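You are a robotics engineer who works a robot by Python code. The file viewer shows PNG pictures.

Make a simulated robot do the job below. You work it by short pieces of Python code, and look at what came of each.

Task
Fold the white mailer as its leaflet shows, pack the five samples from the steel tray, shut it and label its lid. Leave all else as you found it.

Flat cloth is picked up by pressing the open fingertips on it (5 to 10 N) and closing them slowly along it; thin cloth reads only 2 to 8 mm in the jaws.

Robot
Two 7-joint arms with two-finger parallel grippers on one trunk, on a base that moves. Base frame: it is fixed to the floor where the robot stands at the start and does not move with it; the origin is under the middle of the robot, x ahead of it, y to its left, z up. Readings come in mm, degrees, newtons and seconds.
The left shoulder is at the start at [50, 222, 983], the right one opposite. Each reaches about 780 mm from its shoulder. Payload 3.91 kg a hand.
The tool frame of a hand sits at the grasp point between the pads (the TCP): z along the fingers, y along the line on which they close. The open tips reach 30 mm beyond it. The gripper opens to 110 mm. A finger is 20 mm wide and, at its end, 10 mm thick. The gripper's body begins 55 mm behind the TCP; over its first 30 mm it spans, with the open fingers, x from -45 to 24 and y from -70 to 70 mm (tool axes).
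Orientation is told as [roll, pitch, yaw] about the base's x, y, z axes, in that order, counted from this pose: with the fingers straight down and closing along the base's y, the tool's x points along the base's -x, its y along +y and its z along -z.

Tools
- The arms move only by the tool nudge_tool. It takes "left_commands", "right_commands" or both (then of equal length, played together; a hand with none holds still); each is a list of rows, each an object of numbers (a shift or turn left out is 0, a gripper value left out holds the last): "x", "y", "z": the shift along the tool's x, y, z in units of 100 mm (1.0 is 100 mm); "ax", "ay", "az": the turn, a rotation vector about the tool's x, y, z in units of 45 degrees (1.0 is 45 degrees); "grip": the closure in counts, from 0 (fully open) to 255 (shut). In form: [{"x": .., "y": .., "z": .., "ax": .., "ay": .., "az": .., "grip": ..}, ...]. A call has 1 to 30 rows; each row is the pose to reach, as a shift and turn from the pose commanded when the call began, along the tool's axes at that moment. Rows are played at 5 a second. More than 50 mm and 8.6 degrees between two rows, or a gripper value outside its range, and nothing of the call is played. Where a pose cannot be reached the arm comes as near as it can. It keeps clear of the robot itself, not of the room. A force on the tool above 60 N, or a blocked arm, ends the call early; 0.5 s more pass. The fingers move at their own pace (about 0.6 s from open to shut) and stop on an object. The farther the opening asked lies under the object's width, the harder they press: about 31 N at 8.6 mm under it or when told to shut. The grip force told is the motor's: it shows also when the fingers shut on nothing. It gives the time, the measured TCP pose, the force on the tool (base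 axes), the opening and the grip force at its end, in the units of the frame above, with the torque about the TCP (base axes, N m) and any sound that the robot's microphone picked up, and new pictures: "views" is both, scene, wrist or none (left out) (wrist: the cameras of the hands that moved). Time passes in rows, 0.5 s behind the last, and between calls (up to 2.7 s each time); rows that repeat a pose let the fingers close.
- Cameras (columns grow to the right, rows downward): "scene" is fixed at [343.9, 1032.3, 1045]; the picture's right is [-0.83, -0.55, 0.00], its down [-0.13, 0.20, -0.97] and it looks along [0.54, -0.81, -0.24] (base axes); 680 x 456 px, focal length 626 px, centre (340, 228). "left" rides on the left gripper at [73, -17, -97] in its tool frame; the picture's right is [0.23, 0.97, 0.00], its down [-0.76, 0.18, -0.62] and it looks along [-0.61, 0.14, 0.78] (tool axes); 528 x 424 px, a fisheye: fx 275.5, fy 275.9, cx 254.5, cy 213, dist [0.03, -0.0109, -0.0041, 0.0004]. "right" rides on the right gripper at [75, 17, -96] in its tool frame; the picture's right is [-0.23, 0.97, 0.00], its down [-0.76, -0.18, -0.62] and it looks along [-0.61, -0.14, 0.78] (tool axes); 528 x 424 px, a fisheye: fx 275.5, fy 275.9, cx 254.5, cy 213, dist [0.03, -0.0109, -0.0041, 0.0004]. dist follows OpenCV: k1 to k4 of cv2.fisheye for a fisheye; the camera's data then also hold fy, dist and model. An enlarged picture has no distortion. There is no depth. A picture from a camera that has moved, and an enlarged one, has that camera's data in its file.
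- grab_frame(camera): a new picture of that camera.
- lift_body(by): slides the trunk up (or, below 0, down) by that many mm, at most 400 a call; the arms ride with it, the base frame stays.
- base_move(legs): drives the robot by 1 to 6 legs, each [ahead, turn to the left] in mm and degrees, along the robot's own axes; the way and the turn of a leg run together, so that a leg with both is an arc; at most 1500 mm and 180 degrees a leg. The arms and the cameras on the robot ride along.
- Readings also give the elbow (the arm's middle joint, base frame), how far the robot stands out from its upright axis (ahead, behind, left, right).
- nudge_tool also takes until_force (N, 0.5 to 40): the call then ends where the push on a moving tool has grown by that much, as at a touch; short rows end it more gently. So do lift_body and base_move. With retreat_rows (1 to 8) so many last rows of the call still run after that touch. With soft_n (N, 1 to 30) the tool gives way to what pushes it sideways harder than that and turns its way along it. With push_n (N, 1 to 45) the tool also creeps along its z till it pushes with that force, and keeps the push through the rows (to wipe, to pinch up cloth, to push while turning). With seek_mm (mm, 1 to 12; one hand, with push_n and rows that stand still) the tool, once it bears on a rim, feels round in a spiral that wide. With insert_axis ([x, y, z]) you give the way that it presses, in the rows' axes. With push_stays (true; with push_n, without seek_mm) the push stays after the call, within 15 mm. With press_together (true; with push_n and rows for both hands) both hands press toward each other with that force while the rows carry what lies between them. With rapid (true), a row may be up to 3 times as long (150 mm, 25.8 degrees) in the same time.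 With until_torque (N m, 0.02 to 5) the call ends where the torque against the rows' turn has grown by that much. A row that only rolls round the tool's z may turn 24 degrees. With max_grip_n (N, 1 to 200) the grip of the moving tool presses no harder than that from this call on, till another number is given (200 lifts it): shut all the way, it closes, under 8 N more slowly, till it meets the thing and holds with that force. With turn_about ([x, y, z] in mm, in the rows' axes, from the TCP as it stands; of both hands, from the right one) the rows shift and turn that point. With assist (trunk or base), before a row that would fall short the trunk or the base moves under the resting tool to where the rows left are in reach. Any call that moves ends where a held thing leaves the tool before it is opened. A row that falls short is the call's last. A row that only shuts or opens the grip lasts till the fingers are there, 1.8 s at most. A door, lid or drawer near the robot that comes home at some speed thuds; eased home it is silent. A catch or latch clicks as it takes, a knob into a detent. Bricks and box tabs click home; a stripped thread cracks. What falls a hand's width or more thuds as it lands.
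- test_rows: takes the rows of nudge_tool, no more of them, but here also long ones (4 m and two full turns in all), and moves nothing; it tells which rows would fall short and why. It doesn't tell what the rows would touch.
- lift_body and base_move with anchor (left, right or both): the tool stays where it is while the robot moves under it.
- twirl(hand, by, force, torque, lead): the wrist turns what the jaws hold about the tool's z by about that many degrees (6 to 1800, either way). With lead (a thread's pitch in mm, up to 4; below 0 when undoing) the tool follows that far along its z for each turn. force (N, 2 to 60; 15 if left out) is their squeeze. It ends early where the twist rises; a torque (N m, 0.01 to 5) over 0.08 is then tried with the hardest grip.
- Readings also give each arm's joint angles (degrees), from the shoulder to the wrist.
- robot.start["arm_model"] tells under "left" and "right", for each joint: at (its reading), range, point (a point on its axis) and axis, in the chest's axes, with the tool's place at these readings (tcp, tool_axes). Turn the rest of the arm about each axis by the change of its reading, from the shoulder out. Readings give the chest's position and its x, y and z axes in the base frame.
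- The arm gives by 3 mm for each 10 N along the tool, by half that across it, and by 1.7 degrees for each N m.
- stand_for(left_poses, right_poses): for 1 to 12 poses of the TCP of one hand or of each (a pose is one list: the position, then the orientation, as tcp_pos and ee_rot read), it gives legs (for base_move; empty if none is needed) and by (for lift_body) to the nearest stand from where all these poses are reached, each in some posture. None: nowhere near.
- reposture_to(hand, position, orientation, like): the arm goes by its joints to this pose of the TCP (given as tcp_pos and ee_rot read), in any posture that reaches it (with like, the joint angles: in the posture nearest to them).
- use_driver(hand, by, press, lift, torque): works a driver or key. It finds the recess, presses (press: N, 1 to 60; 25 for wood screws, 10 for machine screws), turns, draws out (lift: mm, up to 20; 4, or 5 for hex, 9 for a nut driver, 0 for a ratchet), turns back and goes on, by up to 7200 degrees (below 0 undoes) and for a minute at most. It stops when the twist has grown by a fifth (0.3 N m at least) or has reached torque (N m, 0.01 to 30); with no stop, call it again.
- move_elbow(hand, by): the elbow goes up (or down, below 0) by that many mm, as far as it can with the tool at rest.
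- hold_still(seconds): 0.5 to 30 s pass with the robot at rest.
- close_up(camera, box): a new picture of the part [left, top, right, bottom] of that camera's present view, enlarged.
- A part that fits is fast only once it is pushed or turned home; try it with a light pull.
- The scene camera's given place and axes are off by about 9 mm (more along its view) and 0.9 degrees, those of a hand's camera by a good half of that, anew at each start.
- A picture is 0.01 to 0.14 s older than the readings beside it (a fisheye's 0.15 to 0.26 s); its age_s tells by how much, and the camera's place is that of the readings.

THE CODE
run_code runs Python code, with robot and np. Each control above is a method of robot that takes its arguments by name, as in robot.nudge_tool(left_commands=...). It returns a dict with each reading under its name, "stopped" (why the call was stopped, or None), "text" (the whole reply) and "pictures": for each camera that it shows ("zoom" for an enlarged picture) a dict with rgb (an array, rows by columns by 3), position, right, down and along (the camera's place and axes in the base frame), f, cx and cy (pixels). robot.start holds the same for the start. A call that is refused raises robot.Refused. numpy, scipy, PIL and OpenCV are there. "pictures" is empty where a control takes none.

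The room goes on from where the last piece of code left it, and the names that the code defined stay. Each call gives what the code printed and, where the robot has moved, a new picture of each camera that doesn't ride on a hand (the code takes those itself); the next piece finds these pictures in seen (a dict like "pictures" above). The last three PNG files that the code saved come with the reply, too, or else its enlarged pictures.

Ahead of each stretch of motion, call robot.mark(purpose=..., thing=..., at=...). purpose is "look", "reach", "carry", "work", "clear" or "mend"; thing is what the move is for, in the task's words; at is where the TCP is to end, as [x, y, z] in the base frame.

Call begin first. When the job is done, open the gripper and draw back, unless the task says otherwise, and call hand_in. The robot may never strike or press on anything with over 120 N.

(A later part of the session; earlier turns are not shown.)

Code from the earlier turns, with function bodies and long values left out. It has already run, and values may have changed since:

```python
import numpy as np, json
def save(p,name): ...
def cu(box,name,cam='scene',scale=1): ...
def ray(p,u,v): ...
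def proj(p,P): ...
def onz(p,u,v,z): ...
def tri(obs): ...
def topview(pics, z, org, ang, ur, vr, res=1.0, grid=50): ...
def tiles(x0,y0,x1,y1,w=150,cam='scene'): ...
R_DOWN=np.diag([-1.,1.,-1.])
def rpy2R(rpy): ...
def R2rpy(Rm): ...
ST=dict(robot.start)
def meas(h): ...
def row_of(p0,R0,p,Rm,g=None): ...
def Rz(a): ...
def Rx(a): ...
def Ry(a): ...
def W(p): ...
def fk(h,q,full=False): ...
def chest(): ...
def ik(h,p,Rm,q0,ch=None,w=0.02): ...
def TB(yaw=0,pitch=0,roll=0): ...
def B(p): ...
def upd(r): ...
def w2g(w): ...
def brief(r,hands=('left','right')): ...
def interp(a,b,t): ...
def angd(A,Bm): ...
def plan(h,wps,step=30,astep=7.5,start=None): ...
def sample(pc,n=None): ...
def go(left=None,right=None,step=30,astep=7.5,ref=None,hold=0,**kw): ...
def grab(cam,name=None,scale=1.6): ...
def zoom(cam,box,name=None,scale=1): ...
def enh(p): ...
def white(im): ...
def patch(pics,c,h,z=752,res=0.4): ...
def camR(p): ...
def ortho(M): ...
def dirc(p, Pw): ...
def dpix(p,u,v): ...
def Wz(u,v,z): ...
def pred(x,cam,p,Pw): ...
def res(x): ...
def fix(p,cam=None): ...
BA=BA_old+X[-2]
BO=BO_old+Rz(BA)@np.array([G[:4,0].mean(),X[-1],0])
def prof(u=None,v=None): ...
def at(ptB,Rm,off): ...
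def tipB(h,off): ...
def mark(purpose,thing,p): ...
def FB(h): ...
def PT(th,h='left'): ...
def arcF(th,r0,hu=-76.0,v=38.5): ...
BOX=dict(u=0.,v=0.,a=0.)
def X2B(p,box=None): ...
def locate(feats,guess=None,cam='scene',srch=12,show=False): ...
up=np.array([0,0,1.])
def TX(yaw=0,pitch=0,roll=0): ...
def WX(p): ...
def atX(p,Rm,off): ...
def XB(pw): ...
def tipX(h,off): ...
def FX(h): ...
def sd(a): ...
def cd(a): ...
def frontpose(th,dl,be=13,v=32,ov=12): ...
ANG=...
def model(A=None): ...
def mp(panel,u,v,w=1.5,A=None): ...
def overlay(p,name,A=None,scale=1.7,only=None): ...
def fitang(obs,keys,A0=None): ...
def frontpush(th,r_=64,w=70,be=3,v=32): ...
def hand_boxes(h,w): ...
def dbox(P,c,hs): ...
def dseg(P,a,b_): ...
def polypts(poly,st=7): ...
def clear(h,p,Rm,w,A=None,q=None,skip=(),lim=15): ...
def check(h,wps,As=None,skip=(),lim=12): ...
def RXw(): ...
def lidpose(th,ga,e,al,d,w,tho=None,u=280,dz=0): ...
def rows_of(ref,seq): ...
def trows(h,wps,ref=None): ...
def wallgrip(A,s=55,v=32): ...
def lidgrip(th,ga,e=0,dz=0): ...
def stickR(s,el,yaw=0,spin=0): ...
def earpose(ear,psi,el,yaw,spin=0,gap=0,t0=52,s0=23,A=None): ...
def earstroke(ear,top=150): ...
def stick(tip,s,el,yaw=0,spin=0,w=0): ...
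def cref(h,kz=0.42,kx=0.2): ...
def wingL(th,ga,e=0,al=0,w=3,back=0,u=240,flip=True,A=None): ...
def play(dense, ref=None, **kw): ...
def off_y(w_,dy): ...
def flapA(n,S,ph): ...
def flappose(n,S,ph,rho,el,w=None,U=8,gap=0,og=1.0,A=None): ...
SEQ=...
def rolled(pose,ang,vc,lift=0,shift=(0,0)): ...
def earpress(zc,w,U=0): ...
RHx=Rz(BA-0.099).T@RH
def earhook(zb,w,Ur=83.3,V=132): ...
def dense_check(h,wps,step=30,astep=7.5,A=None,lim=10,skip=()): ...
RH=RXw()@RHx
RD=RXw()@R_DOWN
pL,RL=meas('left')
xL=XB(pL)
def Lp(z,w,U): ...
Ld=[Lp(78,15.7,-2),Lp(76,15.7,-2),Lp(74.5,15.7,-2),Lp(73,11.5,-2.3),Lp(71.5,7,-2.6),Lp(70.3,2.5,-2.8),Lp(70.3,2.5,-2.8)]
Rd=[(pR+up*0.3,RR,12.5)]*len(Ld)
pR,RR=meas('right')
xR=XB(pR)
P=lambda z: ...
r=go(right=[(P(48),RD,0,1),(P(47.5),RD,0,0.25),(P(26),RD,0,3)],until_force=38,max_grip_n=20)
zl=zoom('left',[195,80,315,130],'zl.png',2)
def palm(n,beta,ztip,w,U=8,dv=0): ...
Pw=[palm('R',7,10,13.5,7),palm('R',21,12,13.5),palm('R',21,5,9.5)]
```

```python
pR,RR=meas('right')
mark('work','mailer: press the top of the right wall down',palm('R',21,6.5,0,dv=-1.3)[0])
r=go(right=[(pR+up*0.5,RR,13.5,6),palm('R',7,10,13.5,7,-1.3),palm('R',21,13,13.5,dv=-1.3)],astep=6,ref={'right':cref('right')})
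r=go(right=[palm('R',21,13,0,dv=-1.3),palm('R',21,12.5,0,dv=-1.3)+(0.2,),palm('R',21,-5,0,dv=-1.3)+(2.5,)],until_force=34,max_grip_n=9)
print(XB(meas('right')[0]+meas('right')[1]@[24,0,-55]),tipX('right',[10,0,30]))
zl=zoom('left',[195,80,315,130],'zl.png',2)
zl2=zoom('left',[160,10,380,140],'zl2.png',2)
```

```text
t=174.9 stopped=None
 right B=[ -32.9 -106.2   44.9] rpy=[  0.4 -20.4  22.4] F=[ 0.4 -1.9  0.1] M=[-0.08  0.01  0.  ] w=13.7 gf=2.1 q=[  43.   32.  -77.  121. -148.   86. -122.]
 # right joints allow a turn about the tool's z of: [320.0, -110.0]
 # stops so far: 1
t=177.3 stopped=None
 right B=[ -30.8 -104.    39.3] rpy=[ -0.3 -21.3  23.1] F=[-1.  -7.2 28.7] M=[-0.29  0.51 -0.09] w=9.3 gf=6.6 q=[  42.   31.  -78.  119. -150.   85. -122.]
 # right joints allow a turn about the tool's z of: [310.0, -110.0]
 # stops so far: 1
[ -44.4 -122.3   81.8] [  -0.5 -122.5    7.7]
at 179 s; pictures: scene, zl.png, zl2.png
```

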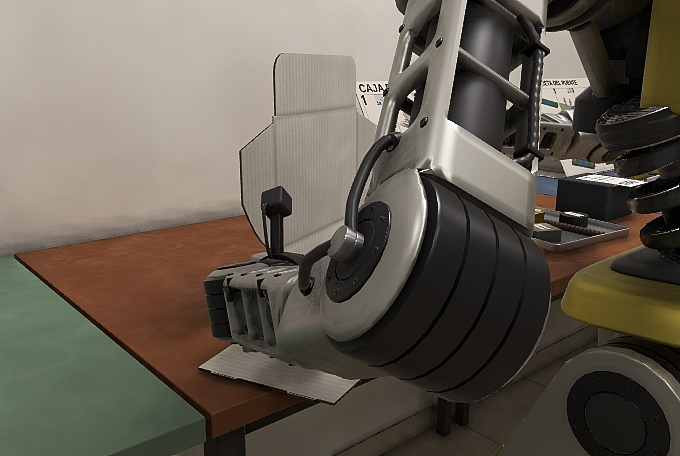

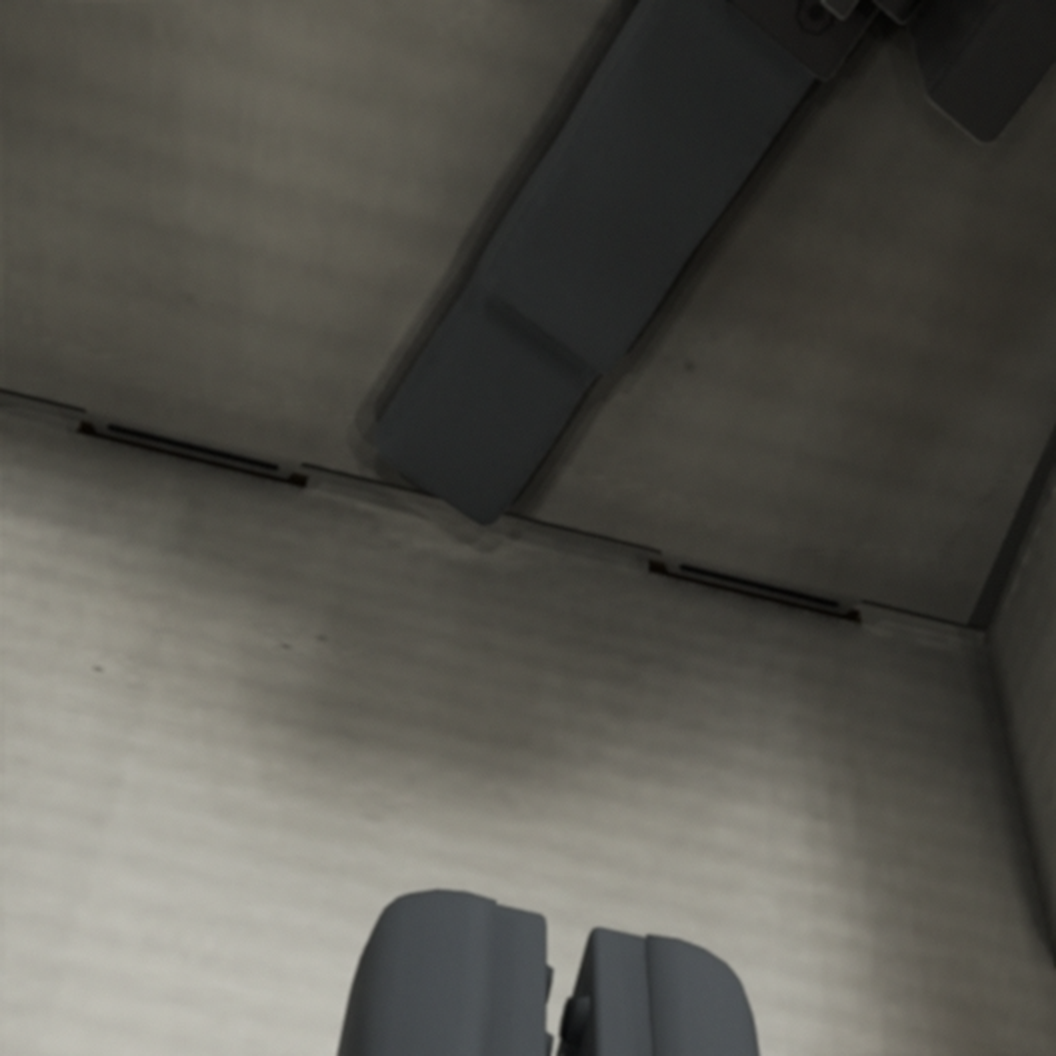

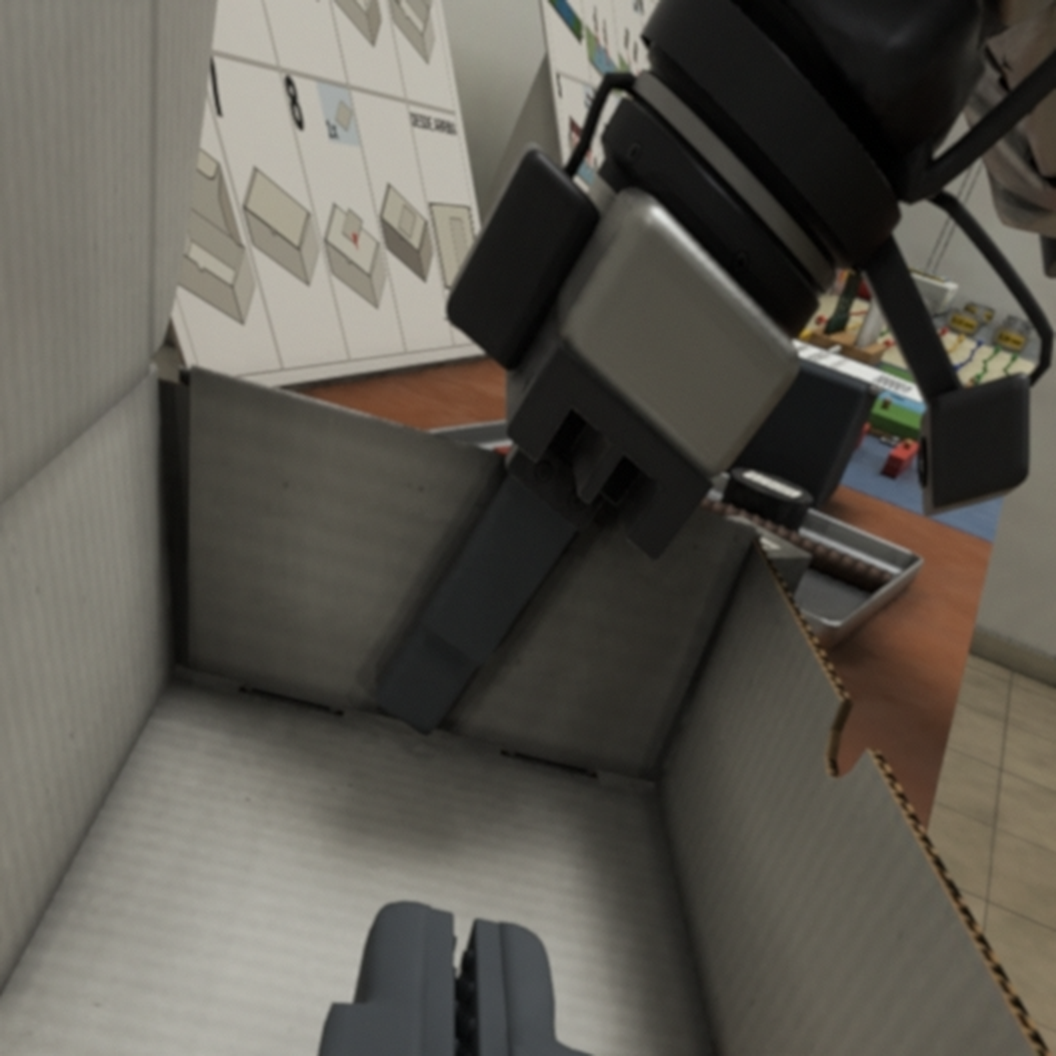

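```python
print(r['text'][-700:])
za=zoom('left',[255,108,315,140],'za.png',2)
zr=zoom('right',[170,60,330,200],'zr.png',2)
pr=grab('right','r_now.png')
```

```text
.4, 115.3, 125.0, -51.5, 74.8]
left_elbow: [465.7, 773.9, 950.1]
right_tcp_pos: [759.2, 217.8, 789.1]
right_ee_rot: [-0.3, -21.3, 7.8]
right_contact_force: [-2.9, -6.7, 28.7]
right_moment: [-0.14, 0.57, -0.09]
right_gripper_width: 9.3
right_grip_force: 6.6
right_joint angles: [42.5, 31.3, -78.0, 119.4, -149.9, 84.9, -122.0]
right_elbow: [561.6, -49.5, 946.8]
right joints allow a turn about the tool's z of: [310.0, -110.0]
trunk travel left (down, up): [-382.0, 101.0]
robot x, y, heading: [432.8, 364.8, -15.6]
stands out: [377.0, 293.0, 477.0, 422.0]
chest position: [431.9, 360.4, 1140.5]
chest axes: [[0.9639, -0.2663, 0.0018], [0.2663, 0.9639, 0.0002], [-0.0018, 0.0002, 1.0]]
stops so far: 1
at 179 s; pictures: za.png, zr.png, r_now.png
```

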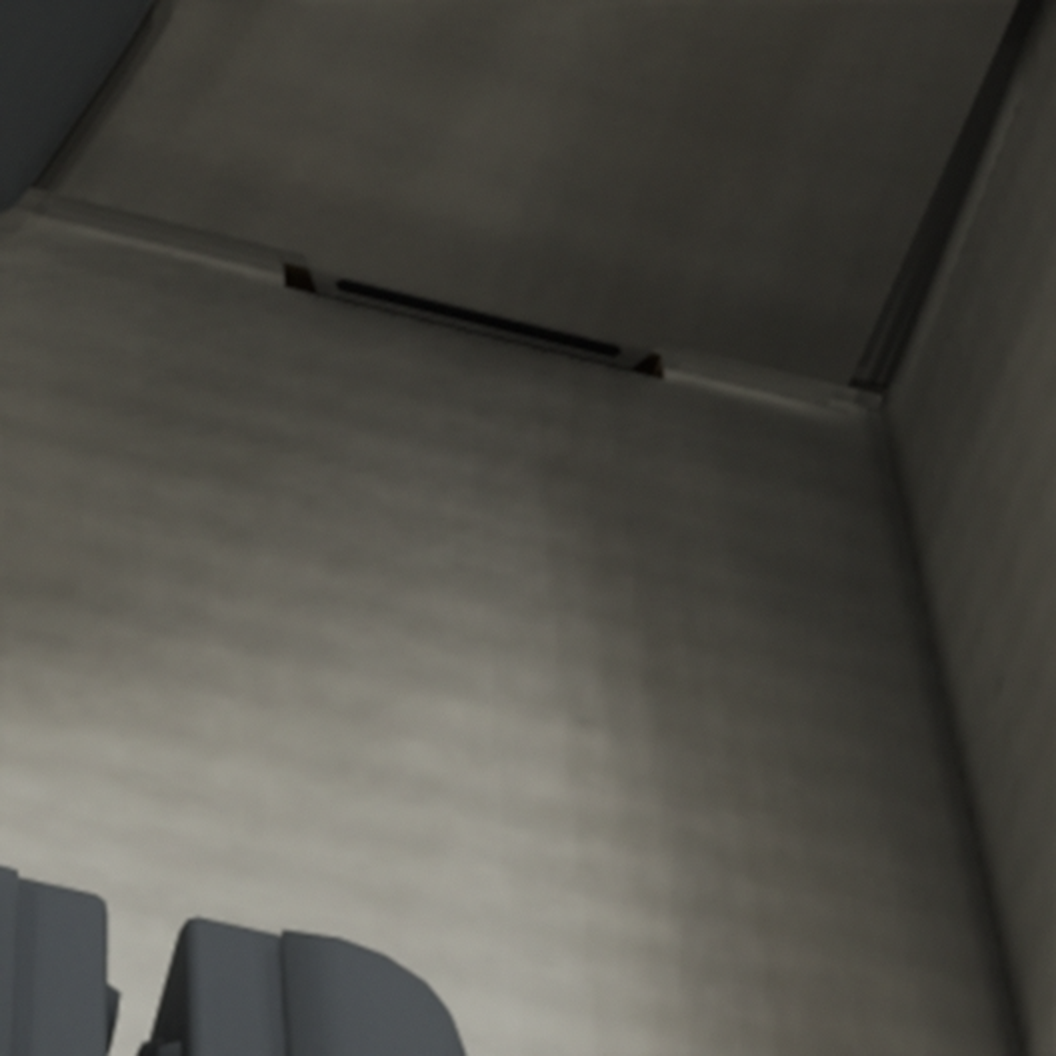

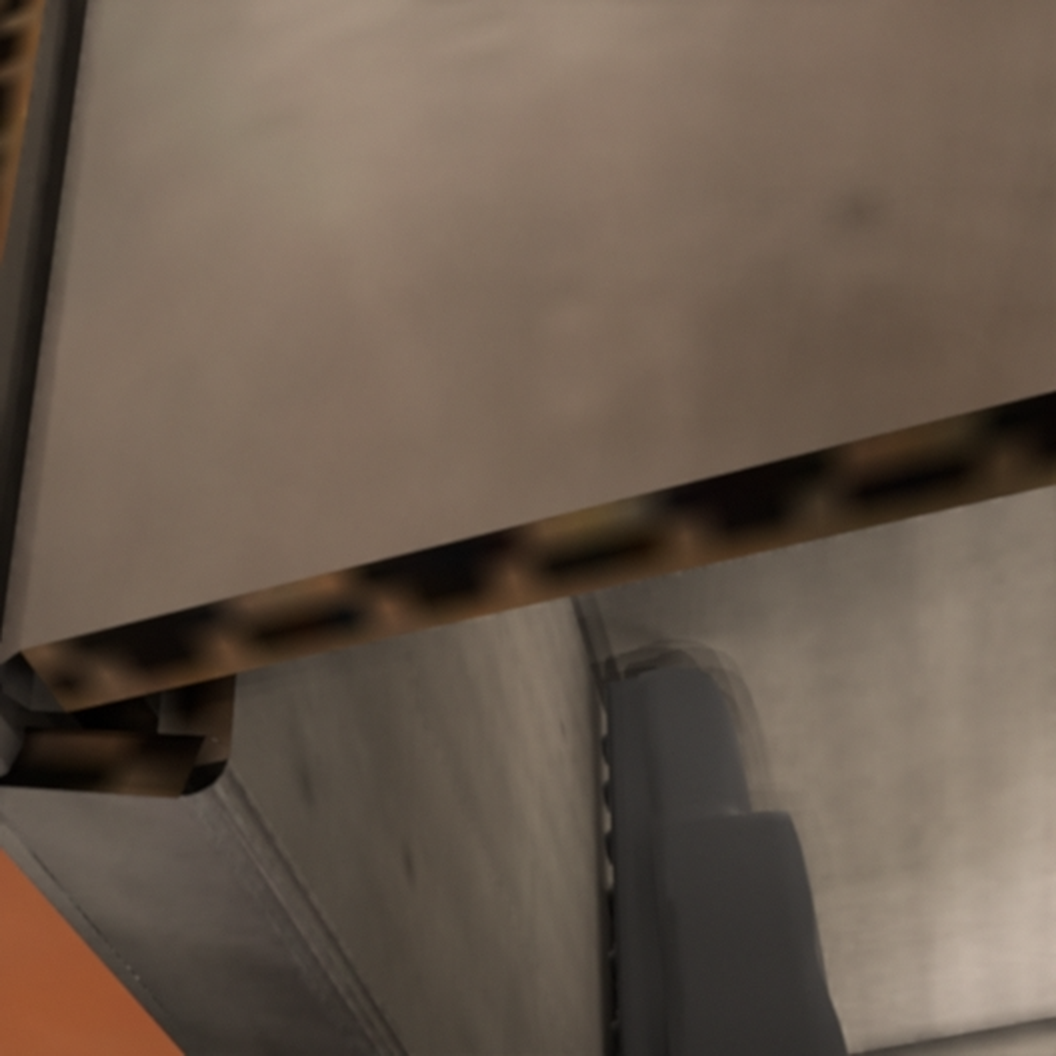

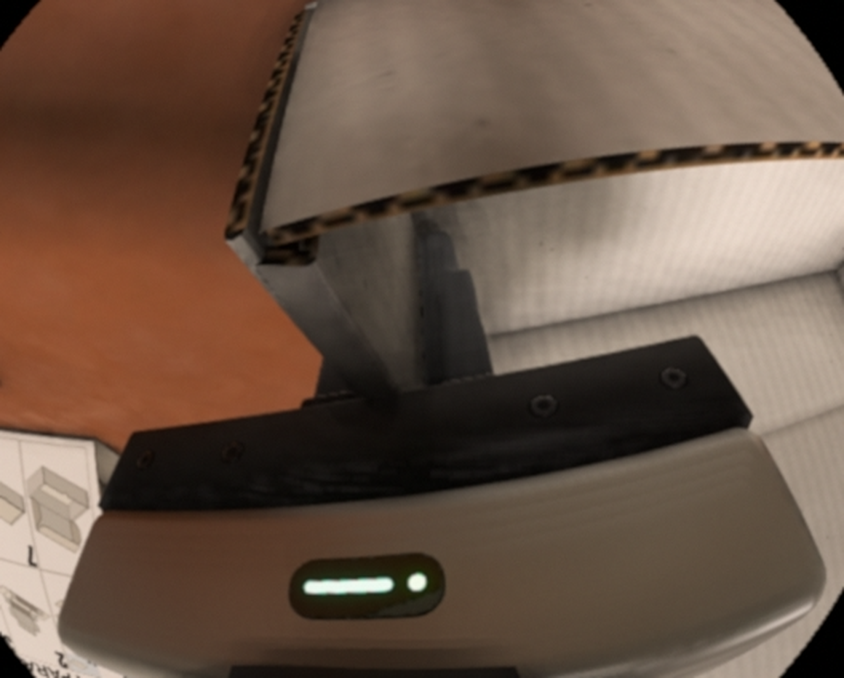

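```python
g=robot.grab_frame(camera='left'); print(g['text'][:1500])
zl=zoom('left',[195,80,315,130],'zl.png',2)
print(za['f'],za['cx'],za['cy'],za['position'])
# height of the tab's edge if the wall's inner face is where the inner pad is
p,Rm=meas('right'); vin=XB(p+Rm@[0,0,30])[1]+9.3/2; print('inner face V',vin)
def onV(pic,px,v):
    q=fix(pic); a=XB(onz(q,px[0]/pic['scale'],px[1]/pic['scale'],BO[2])); b=XB(q['position'])
    t=(v-b[1])/(a[1]-b[1]); return b+t*(a-b)
for px in [(284,286),(663,378),(286,264),(660,354)]: print('slot',px,XB(onz(fix(za),px[0]/2,px[1]/2,BO[2]+3)))
for px in [(340,284),(618,352),(316,293),(636,372),(853,384),(304,256)]: print('wall',px,onV(za,px,vin))
```

```text
taken
1969.7 31.9 928.6 [733.9 547.9 905.6]
inner face V -117.78184161780162
slot (284, 286) [ -26.5 -120.     3. ]
slot (663, 378) [ -60.3 -120.2    3. ]
slot (286, 264) [ -26.7 -124.3    3. ]
slot (660, 354) [ -60.3 -124.6    3. ]
wall (340, 284) [ -30.7 -117.8    5.3]
wall (618, 352) [ -55.3 -117.8    5.3]
wall (316, 293) [ -29.  -117.8    4.1]
wall (636, 372) [ -57.4 -117.8    4. ]
wall (853, 384) [ -75.6 -117.8    7.5]
wall (304, 256) [ -27.1 -117.8    6.9]
at 179 s; pictures: zl.png
```

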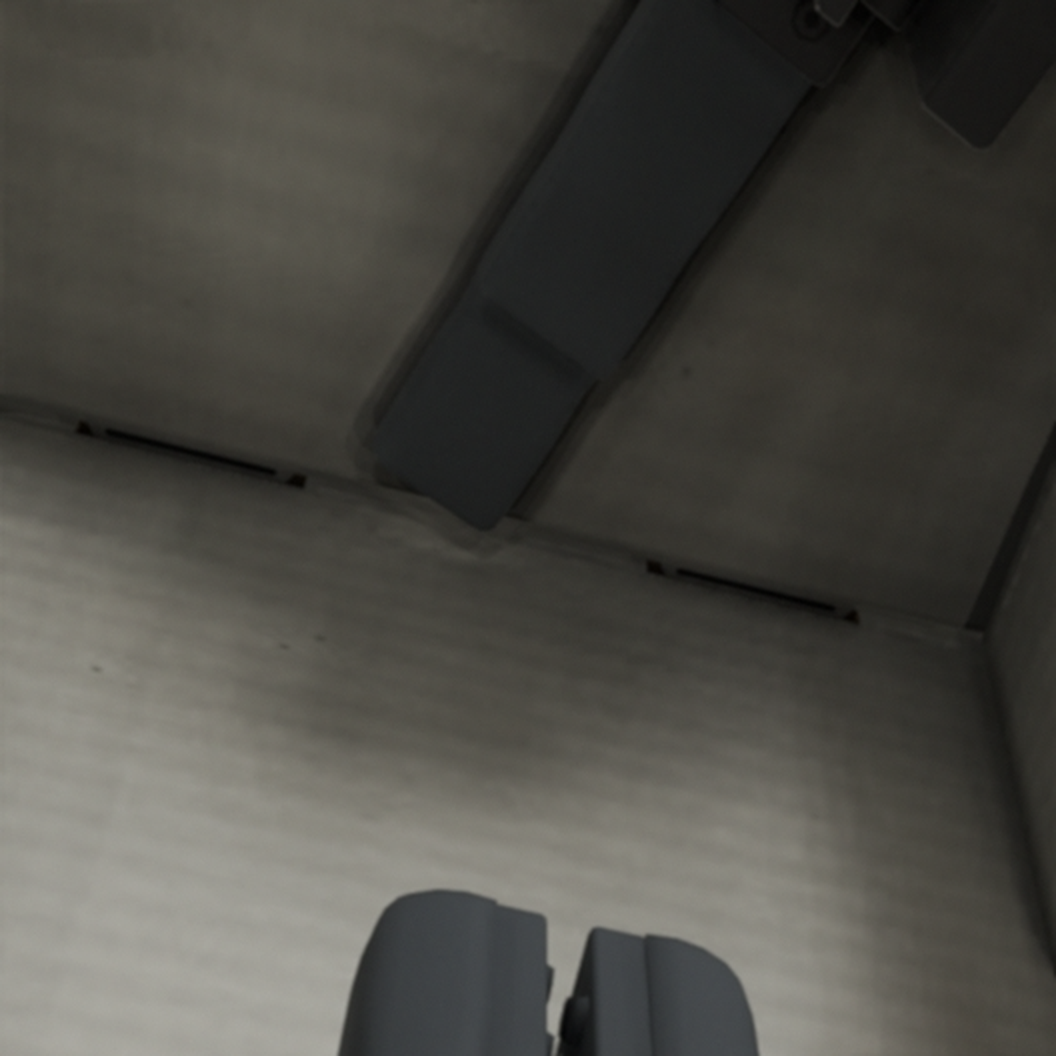

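```python
p0,R0=cref('right')
r=go(right=[(p0-up*8,R0,0,2)],ref={'right':(p0,R0)},hold=3)
print(r['text'][-400:])
print(XB(meas('right')[0]+meas('right')[1]@[24,0,-55]),tipX('right',[10,0,30]))
zl=zoom('left',[195,80,315,130],'zl.png',2)
zr=zoom('right',[130,110,230,200],'zr.png',2)
```

```text
t=180.4 stopped=None
 right B=[ -31.7 -105.1   35.4] rpy=[ -0.4 -20.8  22.9] F=[-3.4 -7.4 41. ] M=[-0.57  0.83 -0.18] w=9.8 gf=7.3 q=[  42.   31.  -78.  119. -150.   85. -122.]
 # right joints allow a turn about the tool's z of: [310.0, -110.0]
 # heard: click, click
 # stops so far: 1
22.0]
right_elbow: [560.0, -46.2, 945.0]
right joints allow a turn about the tool's z of: [310.0, -110.0]
trunk travel left (down, up): [-382.0, 101.0]
robot x, y, heading: [432.8, 364.9, -15.6]
stands out: [377.0, 293.0, 477.0, 421.0]
chest position: [431.4, 360.8, 1140.3]
chest axes: [[0.9639, -0.2662, 0.0025], [0.2662, 0.9639, 0.0001], [-0.0025, 0.0006, 1.0]]
heard: click, click
stops so far: 1
[ -45.3 -122.8   78.3] [  -2.1 -123.3    3.8]
at 180 s; pictures: scene, zl.png, zr.png
```

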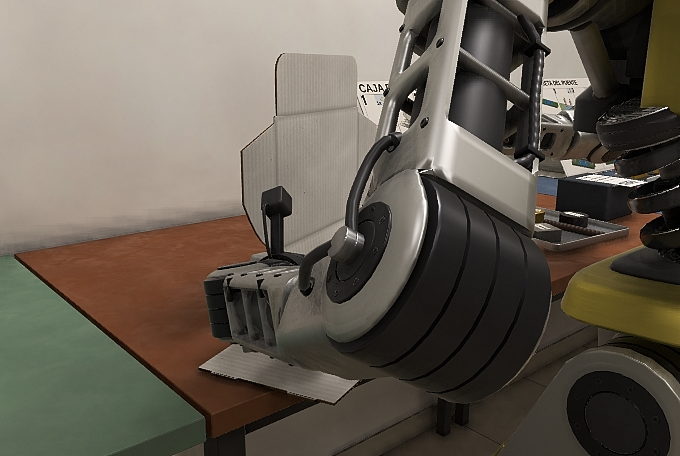

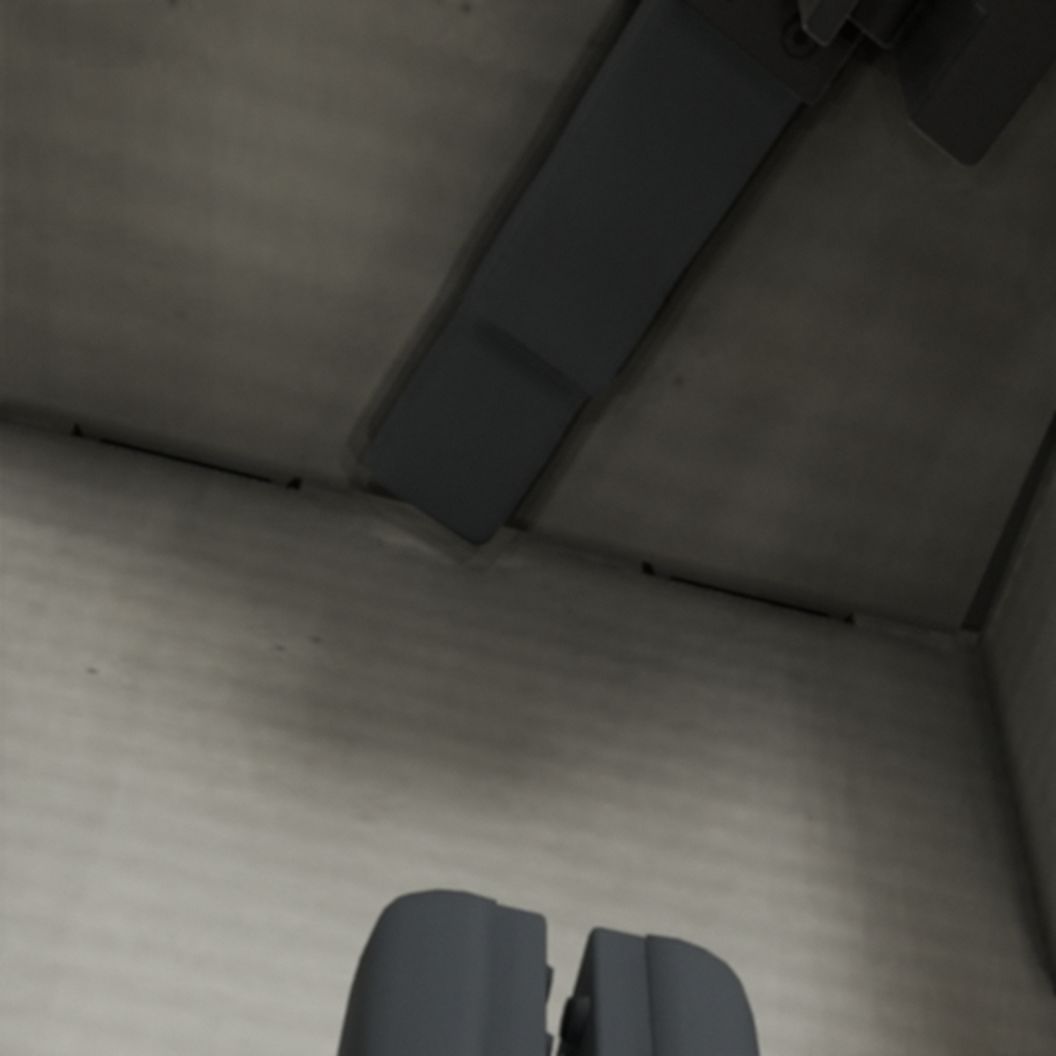

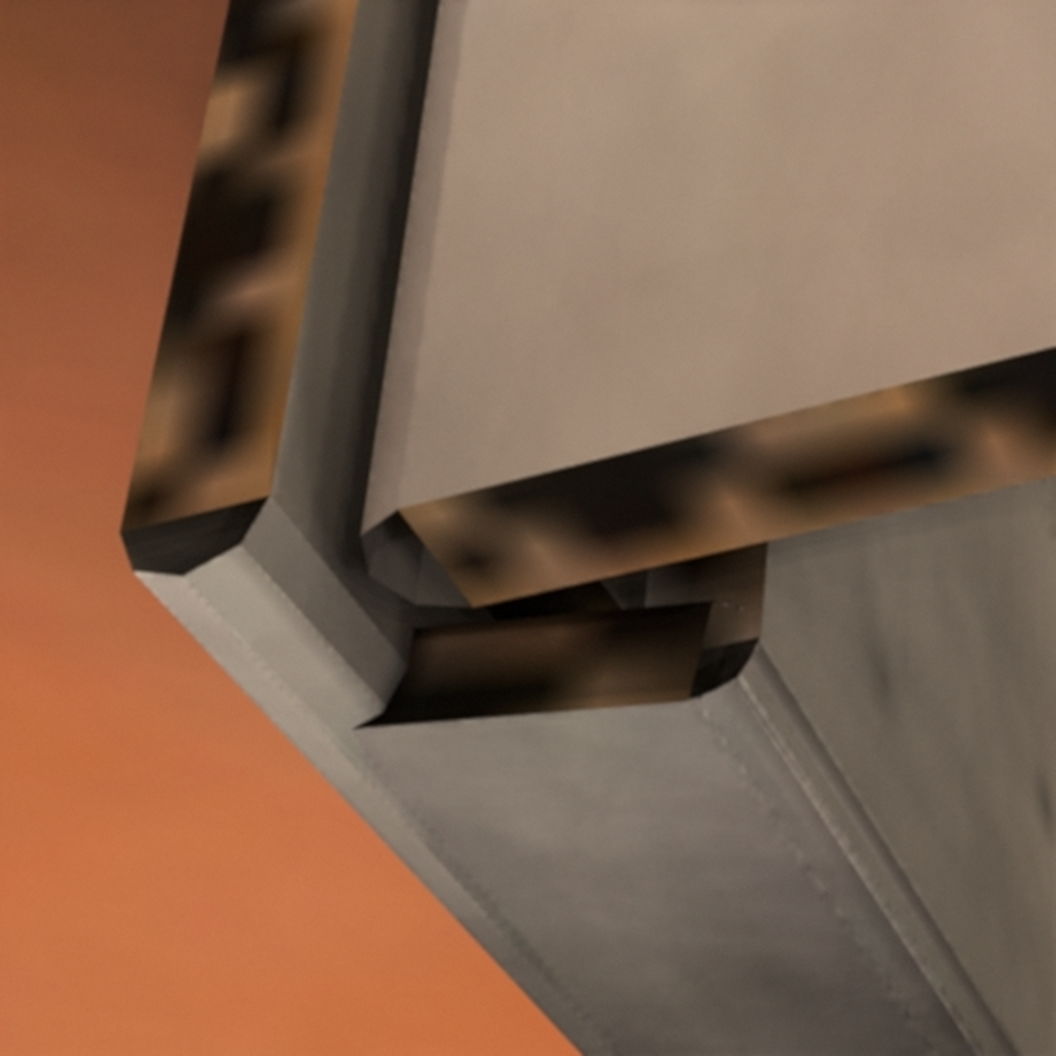

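```python
BOX['v']-=1.0*np.cos(np.radians(22.8)); BOX['u']+=1.0*np.sin(np.radians(22.8))
ANG.update(F=86.5,Bk=86.5,SR=90,r1R=85,r2R=95,eFR=90,eBR=90,eFL=75,eBL=80)
RH=RXw()@RHx
def Lt(V,z,w,U=0): return (atX([U,V,z],RH,[0,0,30]),RH,w)     # by the fingertips
pL,RL=meas('left'); print(tipX('left',[0,0,30]))
Lw=[Lt(96,86,0,-2)+(10,),Lt(135,90,8),Lt(160,80,42),Lt(156,58,46),Lt(122,57,46)+(14,),Lt(95,57,58)+(14,),Lt(81,57,82)+(9,),Lt(72,57,110)+(6,)]
dense_check('left',Lw,step=22,lim=8)
print(trows('left',Lw))
```

```text
[-2.  94.  65.9]
0 [ -2. 125.  80.] w1 [-40.  39.   3. 117. 125. -51.  76.] e0 {'f+:eFL': 0, 'f-:eBL': 0}
1 [ -2. 126.  89.] w0 [-41.  40.   4. 119. 125. -50.  77.] e0 {}
2 [ -1. 144.  92.] w4 [-43.  41.   8. 118. 128. -53.  76.] e0 {}
3 [  0. 165.  94.] w9 [-46.  41.  12. 117. 130. -57.  74.] e0 {}
4 [  0. 185.  86.] w36 [-48.  40.  14. 114. 132. -61.  72.] e0 {}
5 [  0. 187.  68.] w45 [-46.  39.  12. 110. 132. -62.  69.] e0 {}
6 [  0. 176.  62.] w46 [-44.  39.  10. 110. 130. -61.  69.] e0 {'f+:eFL': 5}
7 [  0. 163.  61.] w46 [-42.  38.   8. 111. 129. -59.  70.] e0 {'f+:eFL': -5, 'f-:eBL': -2}
8 [  0. 149.  61.] w47 [-41.  38.   5. 112. 127. -57.  72.] e0 {'f+:eFL': -4, 'f-:eBL': -6}
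9 [  0. 136.  61.] w53 [-39.  38.   3. 113. 126. -55.  73.] e0 {'f+:eFL': -6, 'f-:eBL': -4}
10 [  0. 123.  61.] w61 [-37.  37.   1. 113. 124. -53.  74.] e0 {'f+:eFL': -8, 'f-:eBL': -8}
11 [  0. 115.  61.] w75 [-36.  37.  -1. 113. 123. -51.  75.] e0 {'f+:eFL': -7, 'f-:eBL': -7}
12 [  0. 107.  61.] w92 [-35.  37.  -2. 114. 122. -50.  76.] e0 {'f+:eFL': -9, 'f-:eBL': -9}
13 [  0. 102.  61.] w110 [-34.  37.  -3. 114. 121. -50.  76.] e0 {'f+:eFL': -8, 'f-:eBL': -8}
every row is in reach
at 180 s; pictures: scene
```

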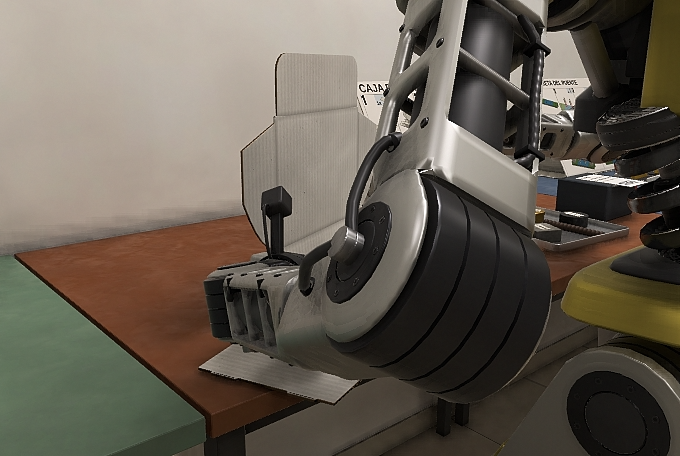

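```python
pR,RR=meas('right'); pc,Rc=cref('right')
mark('work','mailer: set the left ears further in',Lw[-1][0])
Lw2=Lw+[Lt(72,57,110),Lt(115,60,100),Lt(165,66,70)]
dL=sample(plan('left',Lw2,22)); n=len(dL)
dR=[(pR+up*(-2.5 if i else -8),RR,w2g(0)) for i in range(n)]
r=play({'left':dL,'right':dR},ref={'left':cref('left'),'right':(pc,Rc)},max_grip_n=22)
pl=grab('left','l_now.png',2.4); pl['scale']=2.4
overlay(pl,'ovl.png',A=dict(eFL=87,eBL=87),scale=2.4)
```

```text
t=184.5 stopped=None
 left B=[-152.  188.   70.] rpy=[  0.6  81.9 113.8] F=[ 0.4  0.1 -0.5] M=[-0.01  0.01 -0.01] w=70.4 gf=0.0 q=[-47.  39.  14. 111. 132. -63.  69.]
 right B=[ -32.8 -105.9   35.8] rpy=[  0.1 -20.5  22.8] F=[ 3.1  0.4 10.5] M=[-0.18  0.45 -0.01] w=9.3 gf=20.0 q=[  42.   32.  -77.  120. -150.   85. -122.]
 # left joints allow a turn about the tool's z of: [260.0, -120.0]
 # right joints allow a turn about the tool's z of: [310.0, -110.0]
 # stops so far: 1
at 184 s; pictures: scene, l_now.png, ovl.png
```

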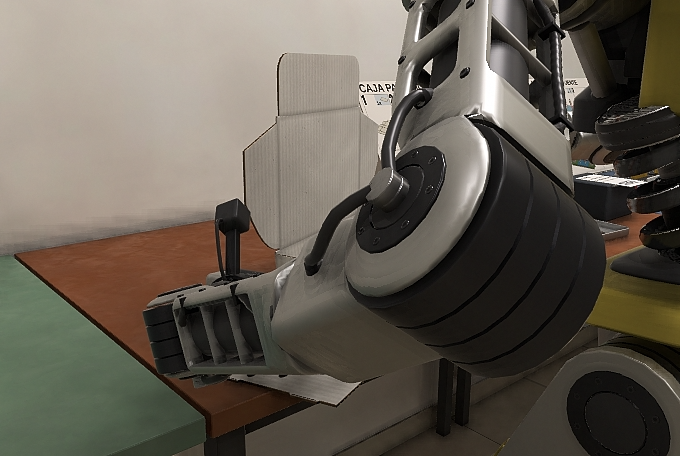

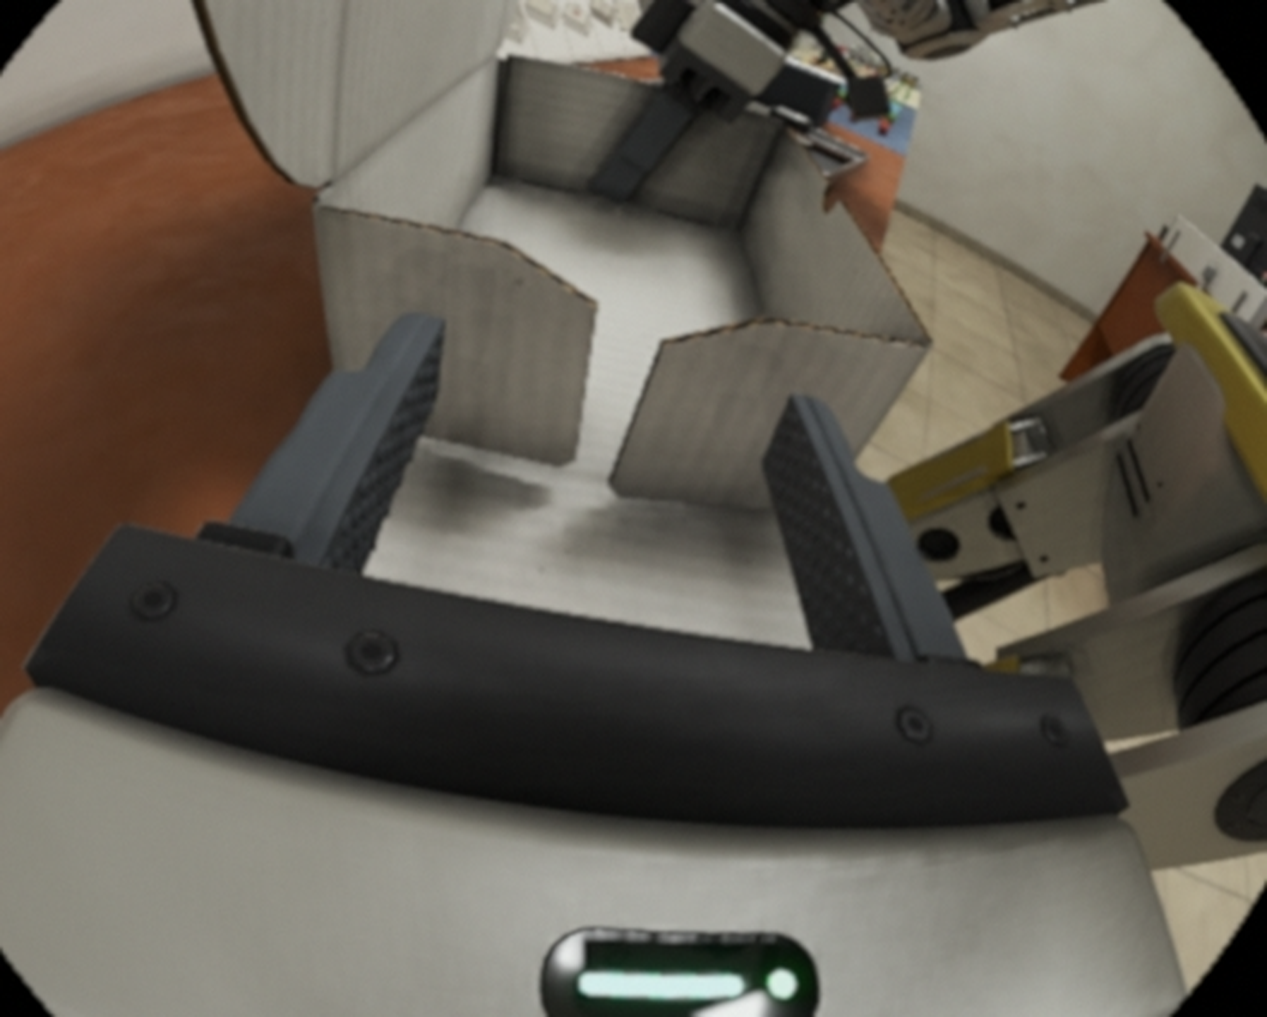

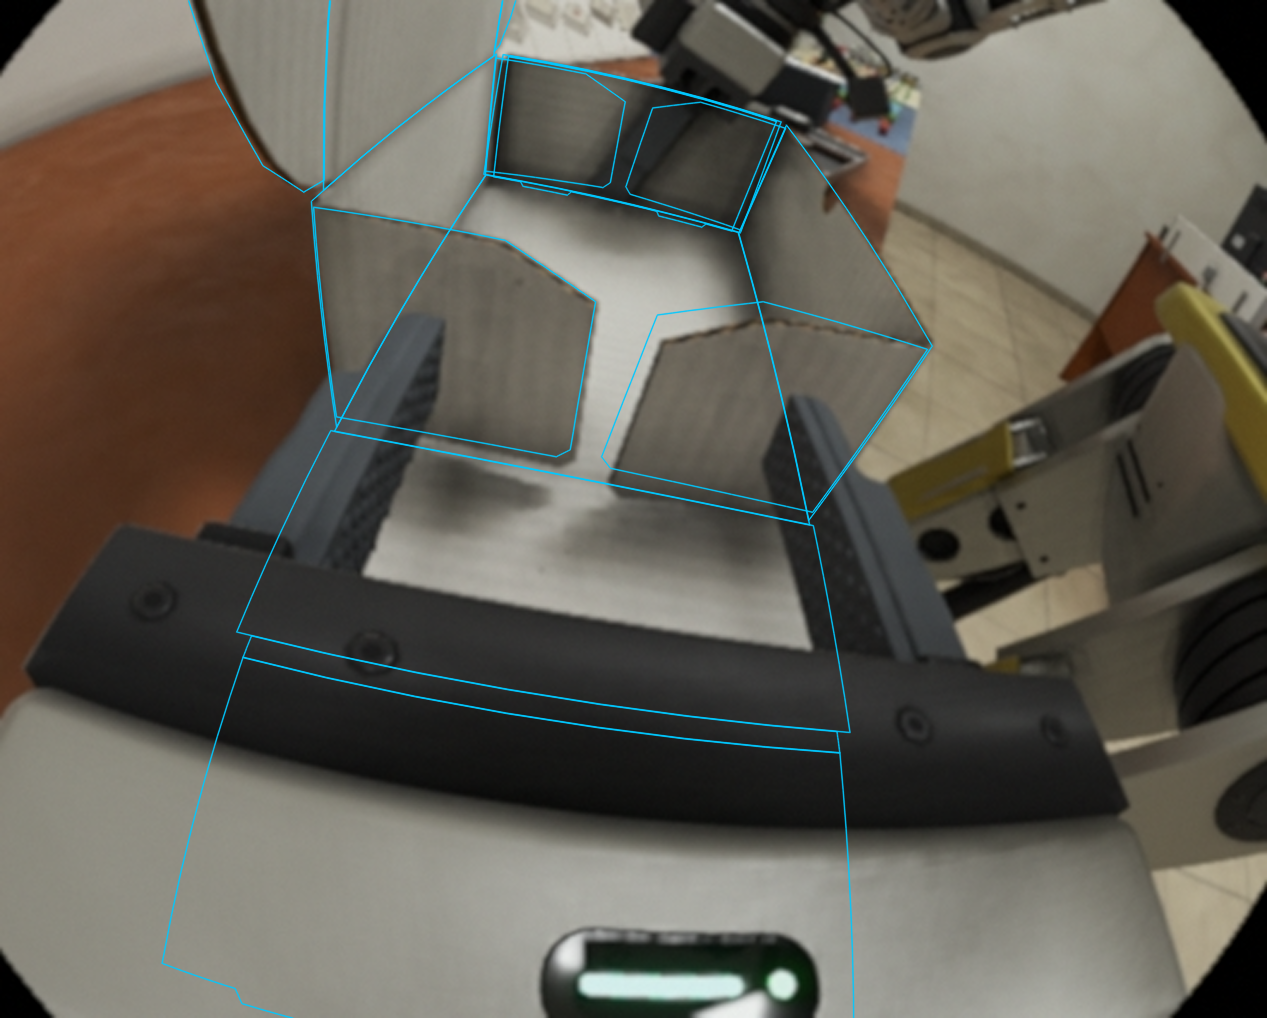

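```python
fitang([(pl,(663,342),'eFL',-142,200),(pl,(768,320),'eFL',-154.5,175),(pl,(612,483),'eFL',-89,200),(pl,(928,342),'F',-159.5,123.5),(pl,(596,303),'eBL',142,200),(pl,(503,243),'eBL',155,175),(pl,(574,458),'eBL',89.5,200),(pl,(317,203),'Bk',160,123.5)],['eFL','F','eBL','Bk'])
print(XB(meas('right')[0]),R2rpy(RXw().T@meas('right')[1]))
pR,RR=meas('right'); GRIPX=(XB(pR),RXw().T@RR)      # the right hand in the blank's frame
OLD=dict(BOX); NEW=dict(u=-20.,v=-45.,a=0.)
def held(box,roll=0,lift=0,grip=None):
    grip=grip or GRIPX; c=np.array([0,-127.1,0]); p=c+Rx(roll)@(grip[0]-c)+[0,0,lift]
    return (W(X2B(p,box)),Rz(BA+box['a'])@Rx(roll)@grip[1])
mid=lambda t:{k:OLD[k]+t*(NEW[k]-OLD[k]) for k in OLD}
Rw=[held(mid(0),0,4)+(None,),held(mid(.5),2,6)+(None,),held(mid(.95),7,3)+(None,),held(NEW,9,0)+(None,)]
print(trows('right',Rw))
BOX.update(NEW)
Ls=[flappose('L',*s[:4],w=s[4]) for s in SEQ]
q=np.array(ST['left_joint angles'],float)
for s,w in zip(SEQ,Ls):
    q,e=ik('left',w[0],w[1],q); print(s,XB(w[0]).round(),XB(w[0]+w[1][:,2]*30).round(),round(w[2]),q.round(),round(e),clear('left',w[0],w[1],w[2],flapA('L',s[0],s[1]),q,lim=8))
for w in (palm('L',0,8,13),palm('L',23,8,10)):
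    q,e=ik('left',w[0],w[1],q); print(q.round(),e,clear('left',w[0],w[1],w[2],flapA('L',90,180),q,lim=14))
BOX.update(OLD)
```

```text
{'eFL': 78.2, 'F': 86.8, 'eBL': 85.7, 'Bk': 86.8} res [-1.3 -0.4  1.4 -1.2 -8.2  2.6  3.1  3.7 -0.2  3.5  2.5  0.4 -4.6 -3.6 -4.1 -1. ]
[  -4.6 -122.3   35.8] [  0.1 -20.5   0. ]
every row is in reach
(13, 17, 62, 42, 0) [  8. 292.  60.] [  8. 270.  40.] 0 [  4.  51.  -7.  92.  99. -85.   3.] 0 {'f-:IL': 0}
(23, 24, 58, 42, 0) [  8. 273.  90.] [  8. 250.  70.] 0 [  4.  52.  -6.  98. 100. -85.  10.] 0 {'f-:IL': 0}
(36, 20, 50, 42, 0) [  8. 252. 106.] [  8. 230.  86.] 0 [  5.  52.  -7. 102.  99. -85.  15.] 0 {'f-:IL': 0}
(50, 18, 46, 44, 20) [  8. 234. 117.] [  8. 212.  96.] 20 [  8.  52.  -9. 106.  97. -84.  21.] 0 {'f-:IL': 0}
(65, 20, 46, 48, 42) [  8. 209. 129.] [  8. 189. 106.] 42 [ 12.  51. -13. 112.  92. -85.  29.] 0 {'f-:IL': 1}
(79, 22, 48, 54, 58) [  8. 181. 137.] [  8. 164. 113.] 58 [ 18.  48. -19. 116.  84. -88.  39.] 0 {'f-:IL': 0}
(90, 26, 52, 60, 66) [  8. 153. 141.] [  8. 138. 115.] 66 [ 25.  44. -26. 119.  77. -93.  47.] 0 {'f-:IL': 0}
(90, 45, 57, 64, 68) [  8. 133. 138.] [  8. 120. 111.] 68 [ 29.  40. -31. 119.  72. -96.  52.] 0 {'f-:IL': 0}
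(90, 65, 58, 67, 68) [  8. 118. 123.] [  8. 106.  96.] 68 [ 30.  37. -35. 119.  67. -97.  54.] 0 {'f-:IL': 0}
(90, 85, 56, 69, None) [  8. 110. 107.] [ 8. 99. 79.] 62 [ 30.  35. -38. 117.  63. -97.  54.] 0 {'f+:eFL': 6, 'f+:eBL': -1, 'f+:SL': 1, 'f+:rL': 5, 'f-:IL': 0}
(90, 100, 55, 72, None) [  8. 109.  96.] [ 8. 99. 67.] 61 [ 30.  34. -40. 116.  60. -98.  55.] 0 {'f+:eFL': 5, 'f+:eBL': -1, 'f+:SL': 1, 'f+:rL': 8, 'f-:IL': 0}
(90, 115, 55, 76, None) [  8. 108.  85.] [  8. 101.  56.] 57 [ 32.  33. -43. 115.  57. -99.  56.] 0 {'f+:eFL': 5, 'f+:eBL': -1, 'f+:SL': 1, 'f-:IL': 0}
(90, 130, 55, 80, None) [  8. 109.  75.] [  8. 104.  46.] 50 [  33.   32.  -46.  114.   54. -101.   57.] 0 {'f+:eFL': 4, 'f+:eBL': -1, 'f+:SL': 1, 'f+:rL': 8, 'f-:IL': 0}
(90, 145, 55, 84, None) [  8. 111.  67.] [  8. 108.  37.] 40 [  34.   31.  -49.  113.   51. -103.   58.] 0 {'f+:eFL': 4, 'f+:eBL': -1, 'f+:SL': 1, 'f+:rL': 6, 'f-:IL': 0}
(90, 160, 55, 88, None) [  8. 115.  60.] [  8. 114.  30.] 29 [  35.   30.  -51.  112.   48. -105.   59.] 0 {'f+:eFL': 4, 'f+:eBL': -1, 'f+:SL': 1, 'f+:rL': 3, 'f-:IL': 0}
(90, 170, 55, 90, None) [  8. 118.  57.] [  8. 118.  27.] 20 [  35.   30.  -52.  111.   47. -106.   59.] 0 {'f+:eFL': 4, 'f+:eBL': -2, 'f+:SL': 1, 'f+:rL': 1, 'f+:IL': 7, 'f-:IL': 0}
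[  33.   31.  -53.  110.   46. -103.   57.] 0.0006426220894317723 {'f+:base': 6, 'f-:base': 5, 'f+:eFL': 3, 'f+:eBL': -1, 'f-:eBL': 10, 'f+:SL': 2, 'f-:SL': 8, 'body:SL': 12, 'f+:rL': 2, 'f-:rL': 2, 'body:rL': 12, 'f+:IL': 8, 'f-:IL': 2, 'body:IL': 12, 'f+:table': 8, 'f-:table': 8}
[ 25.  37. -59. 125.  20. -92.  66.] 0.007756167589725121 {'f+:base': 5, 'f-:base': 5, 'cam:F': 11, 'f+:eFL': -8, 'body:eFL': 2, 'cam:eFL': 13, 'f+:eBL': -2, 'f-:eBL': 9, 'f+:SL': 0, 'f-:SL': 7, 'body:SL': 0, 'cam:SL': 12, 'f+:rL': 0, 'f-:rL': 0, 'body:rL': 0, 'cam:rL': 14, 'f+:IL': 7, 'f-:IL': 0, 'body:IL': 1, 'cam:IL': 14, 'f+:table': 8, 'f-:table': 8}
at 184 s; pictures: scene
```

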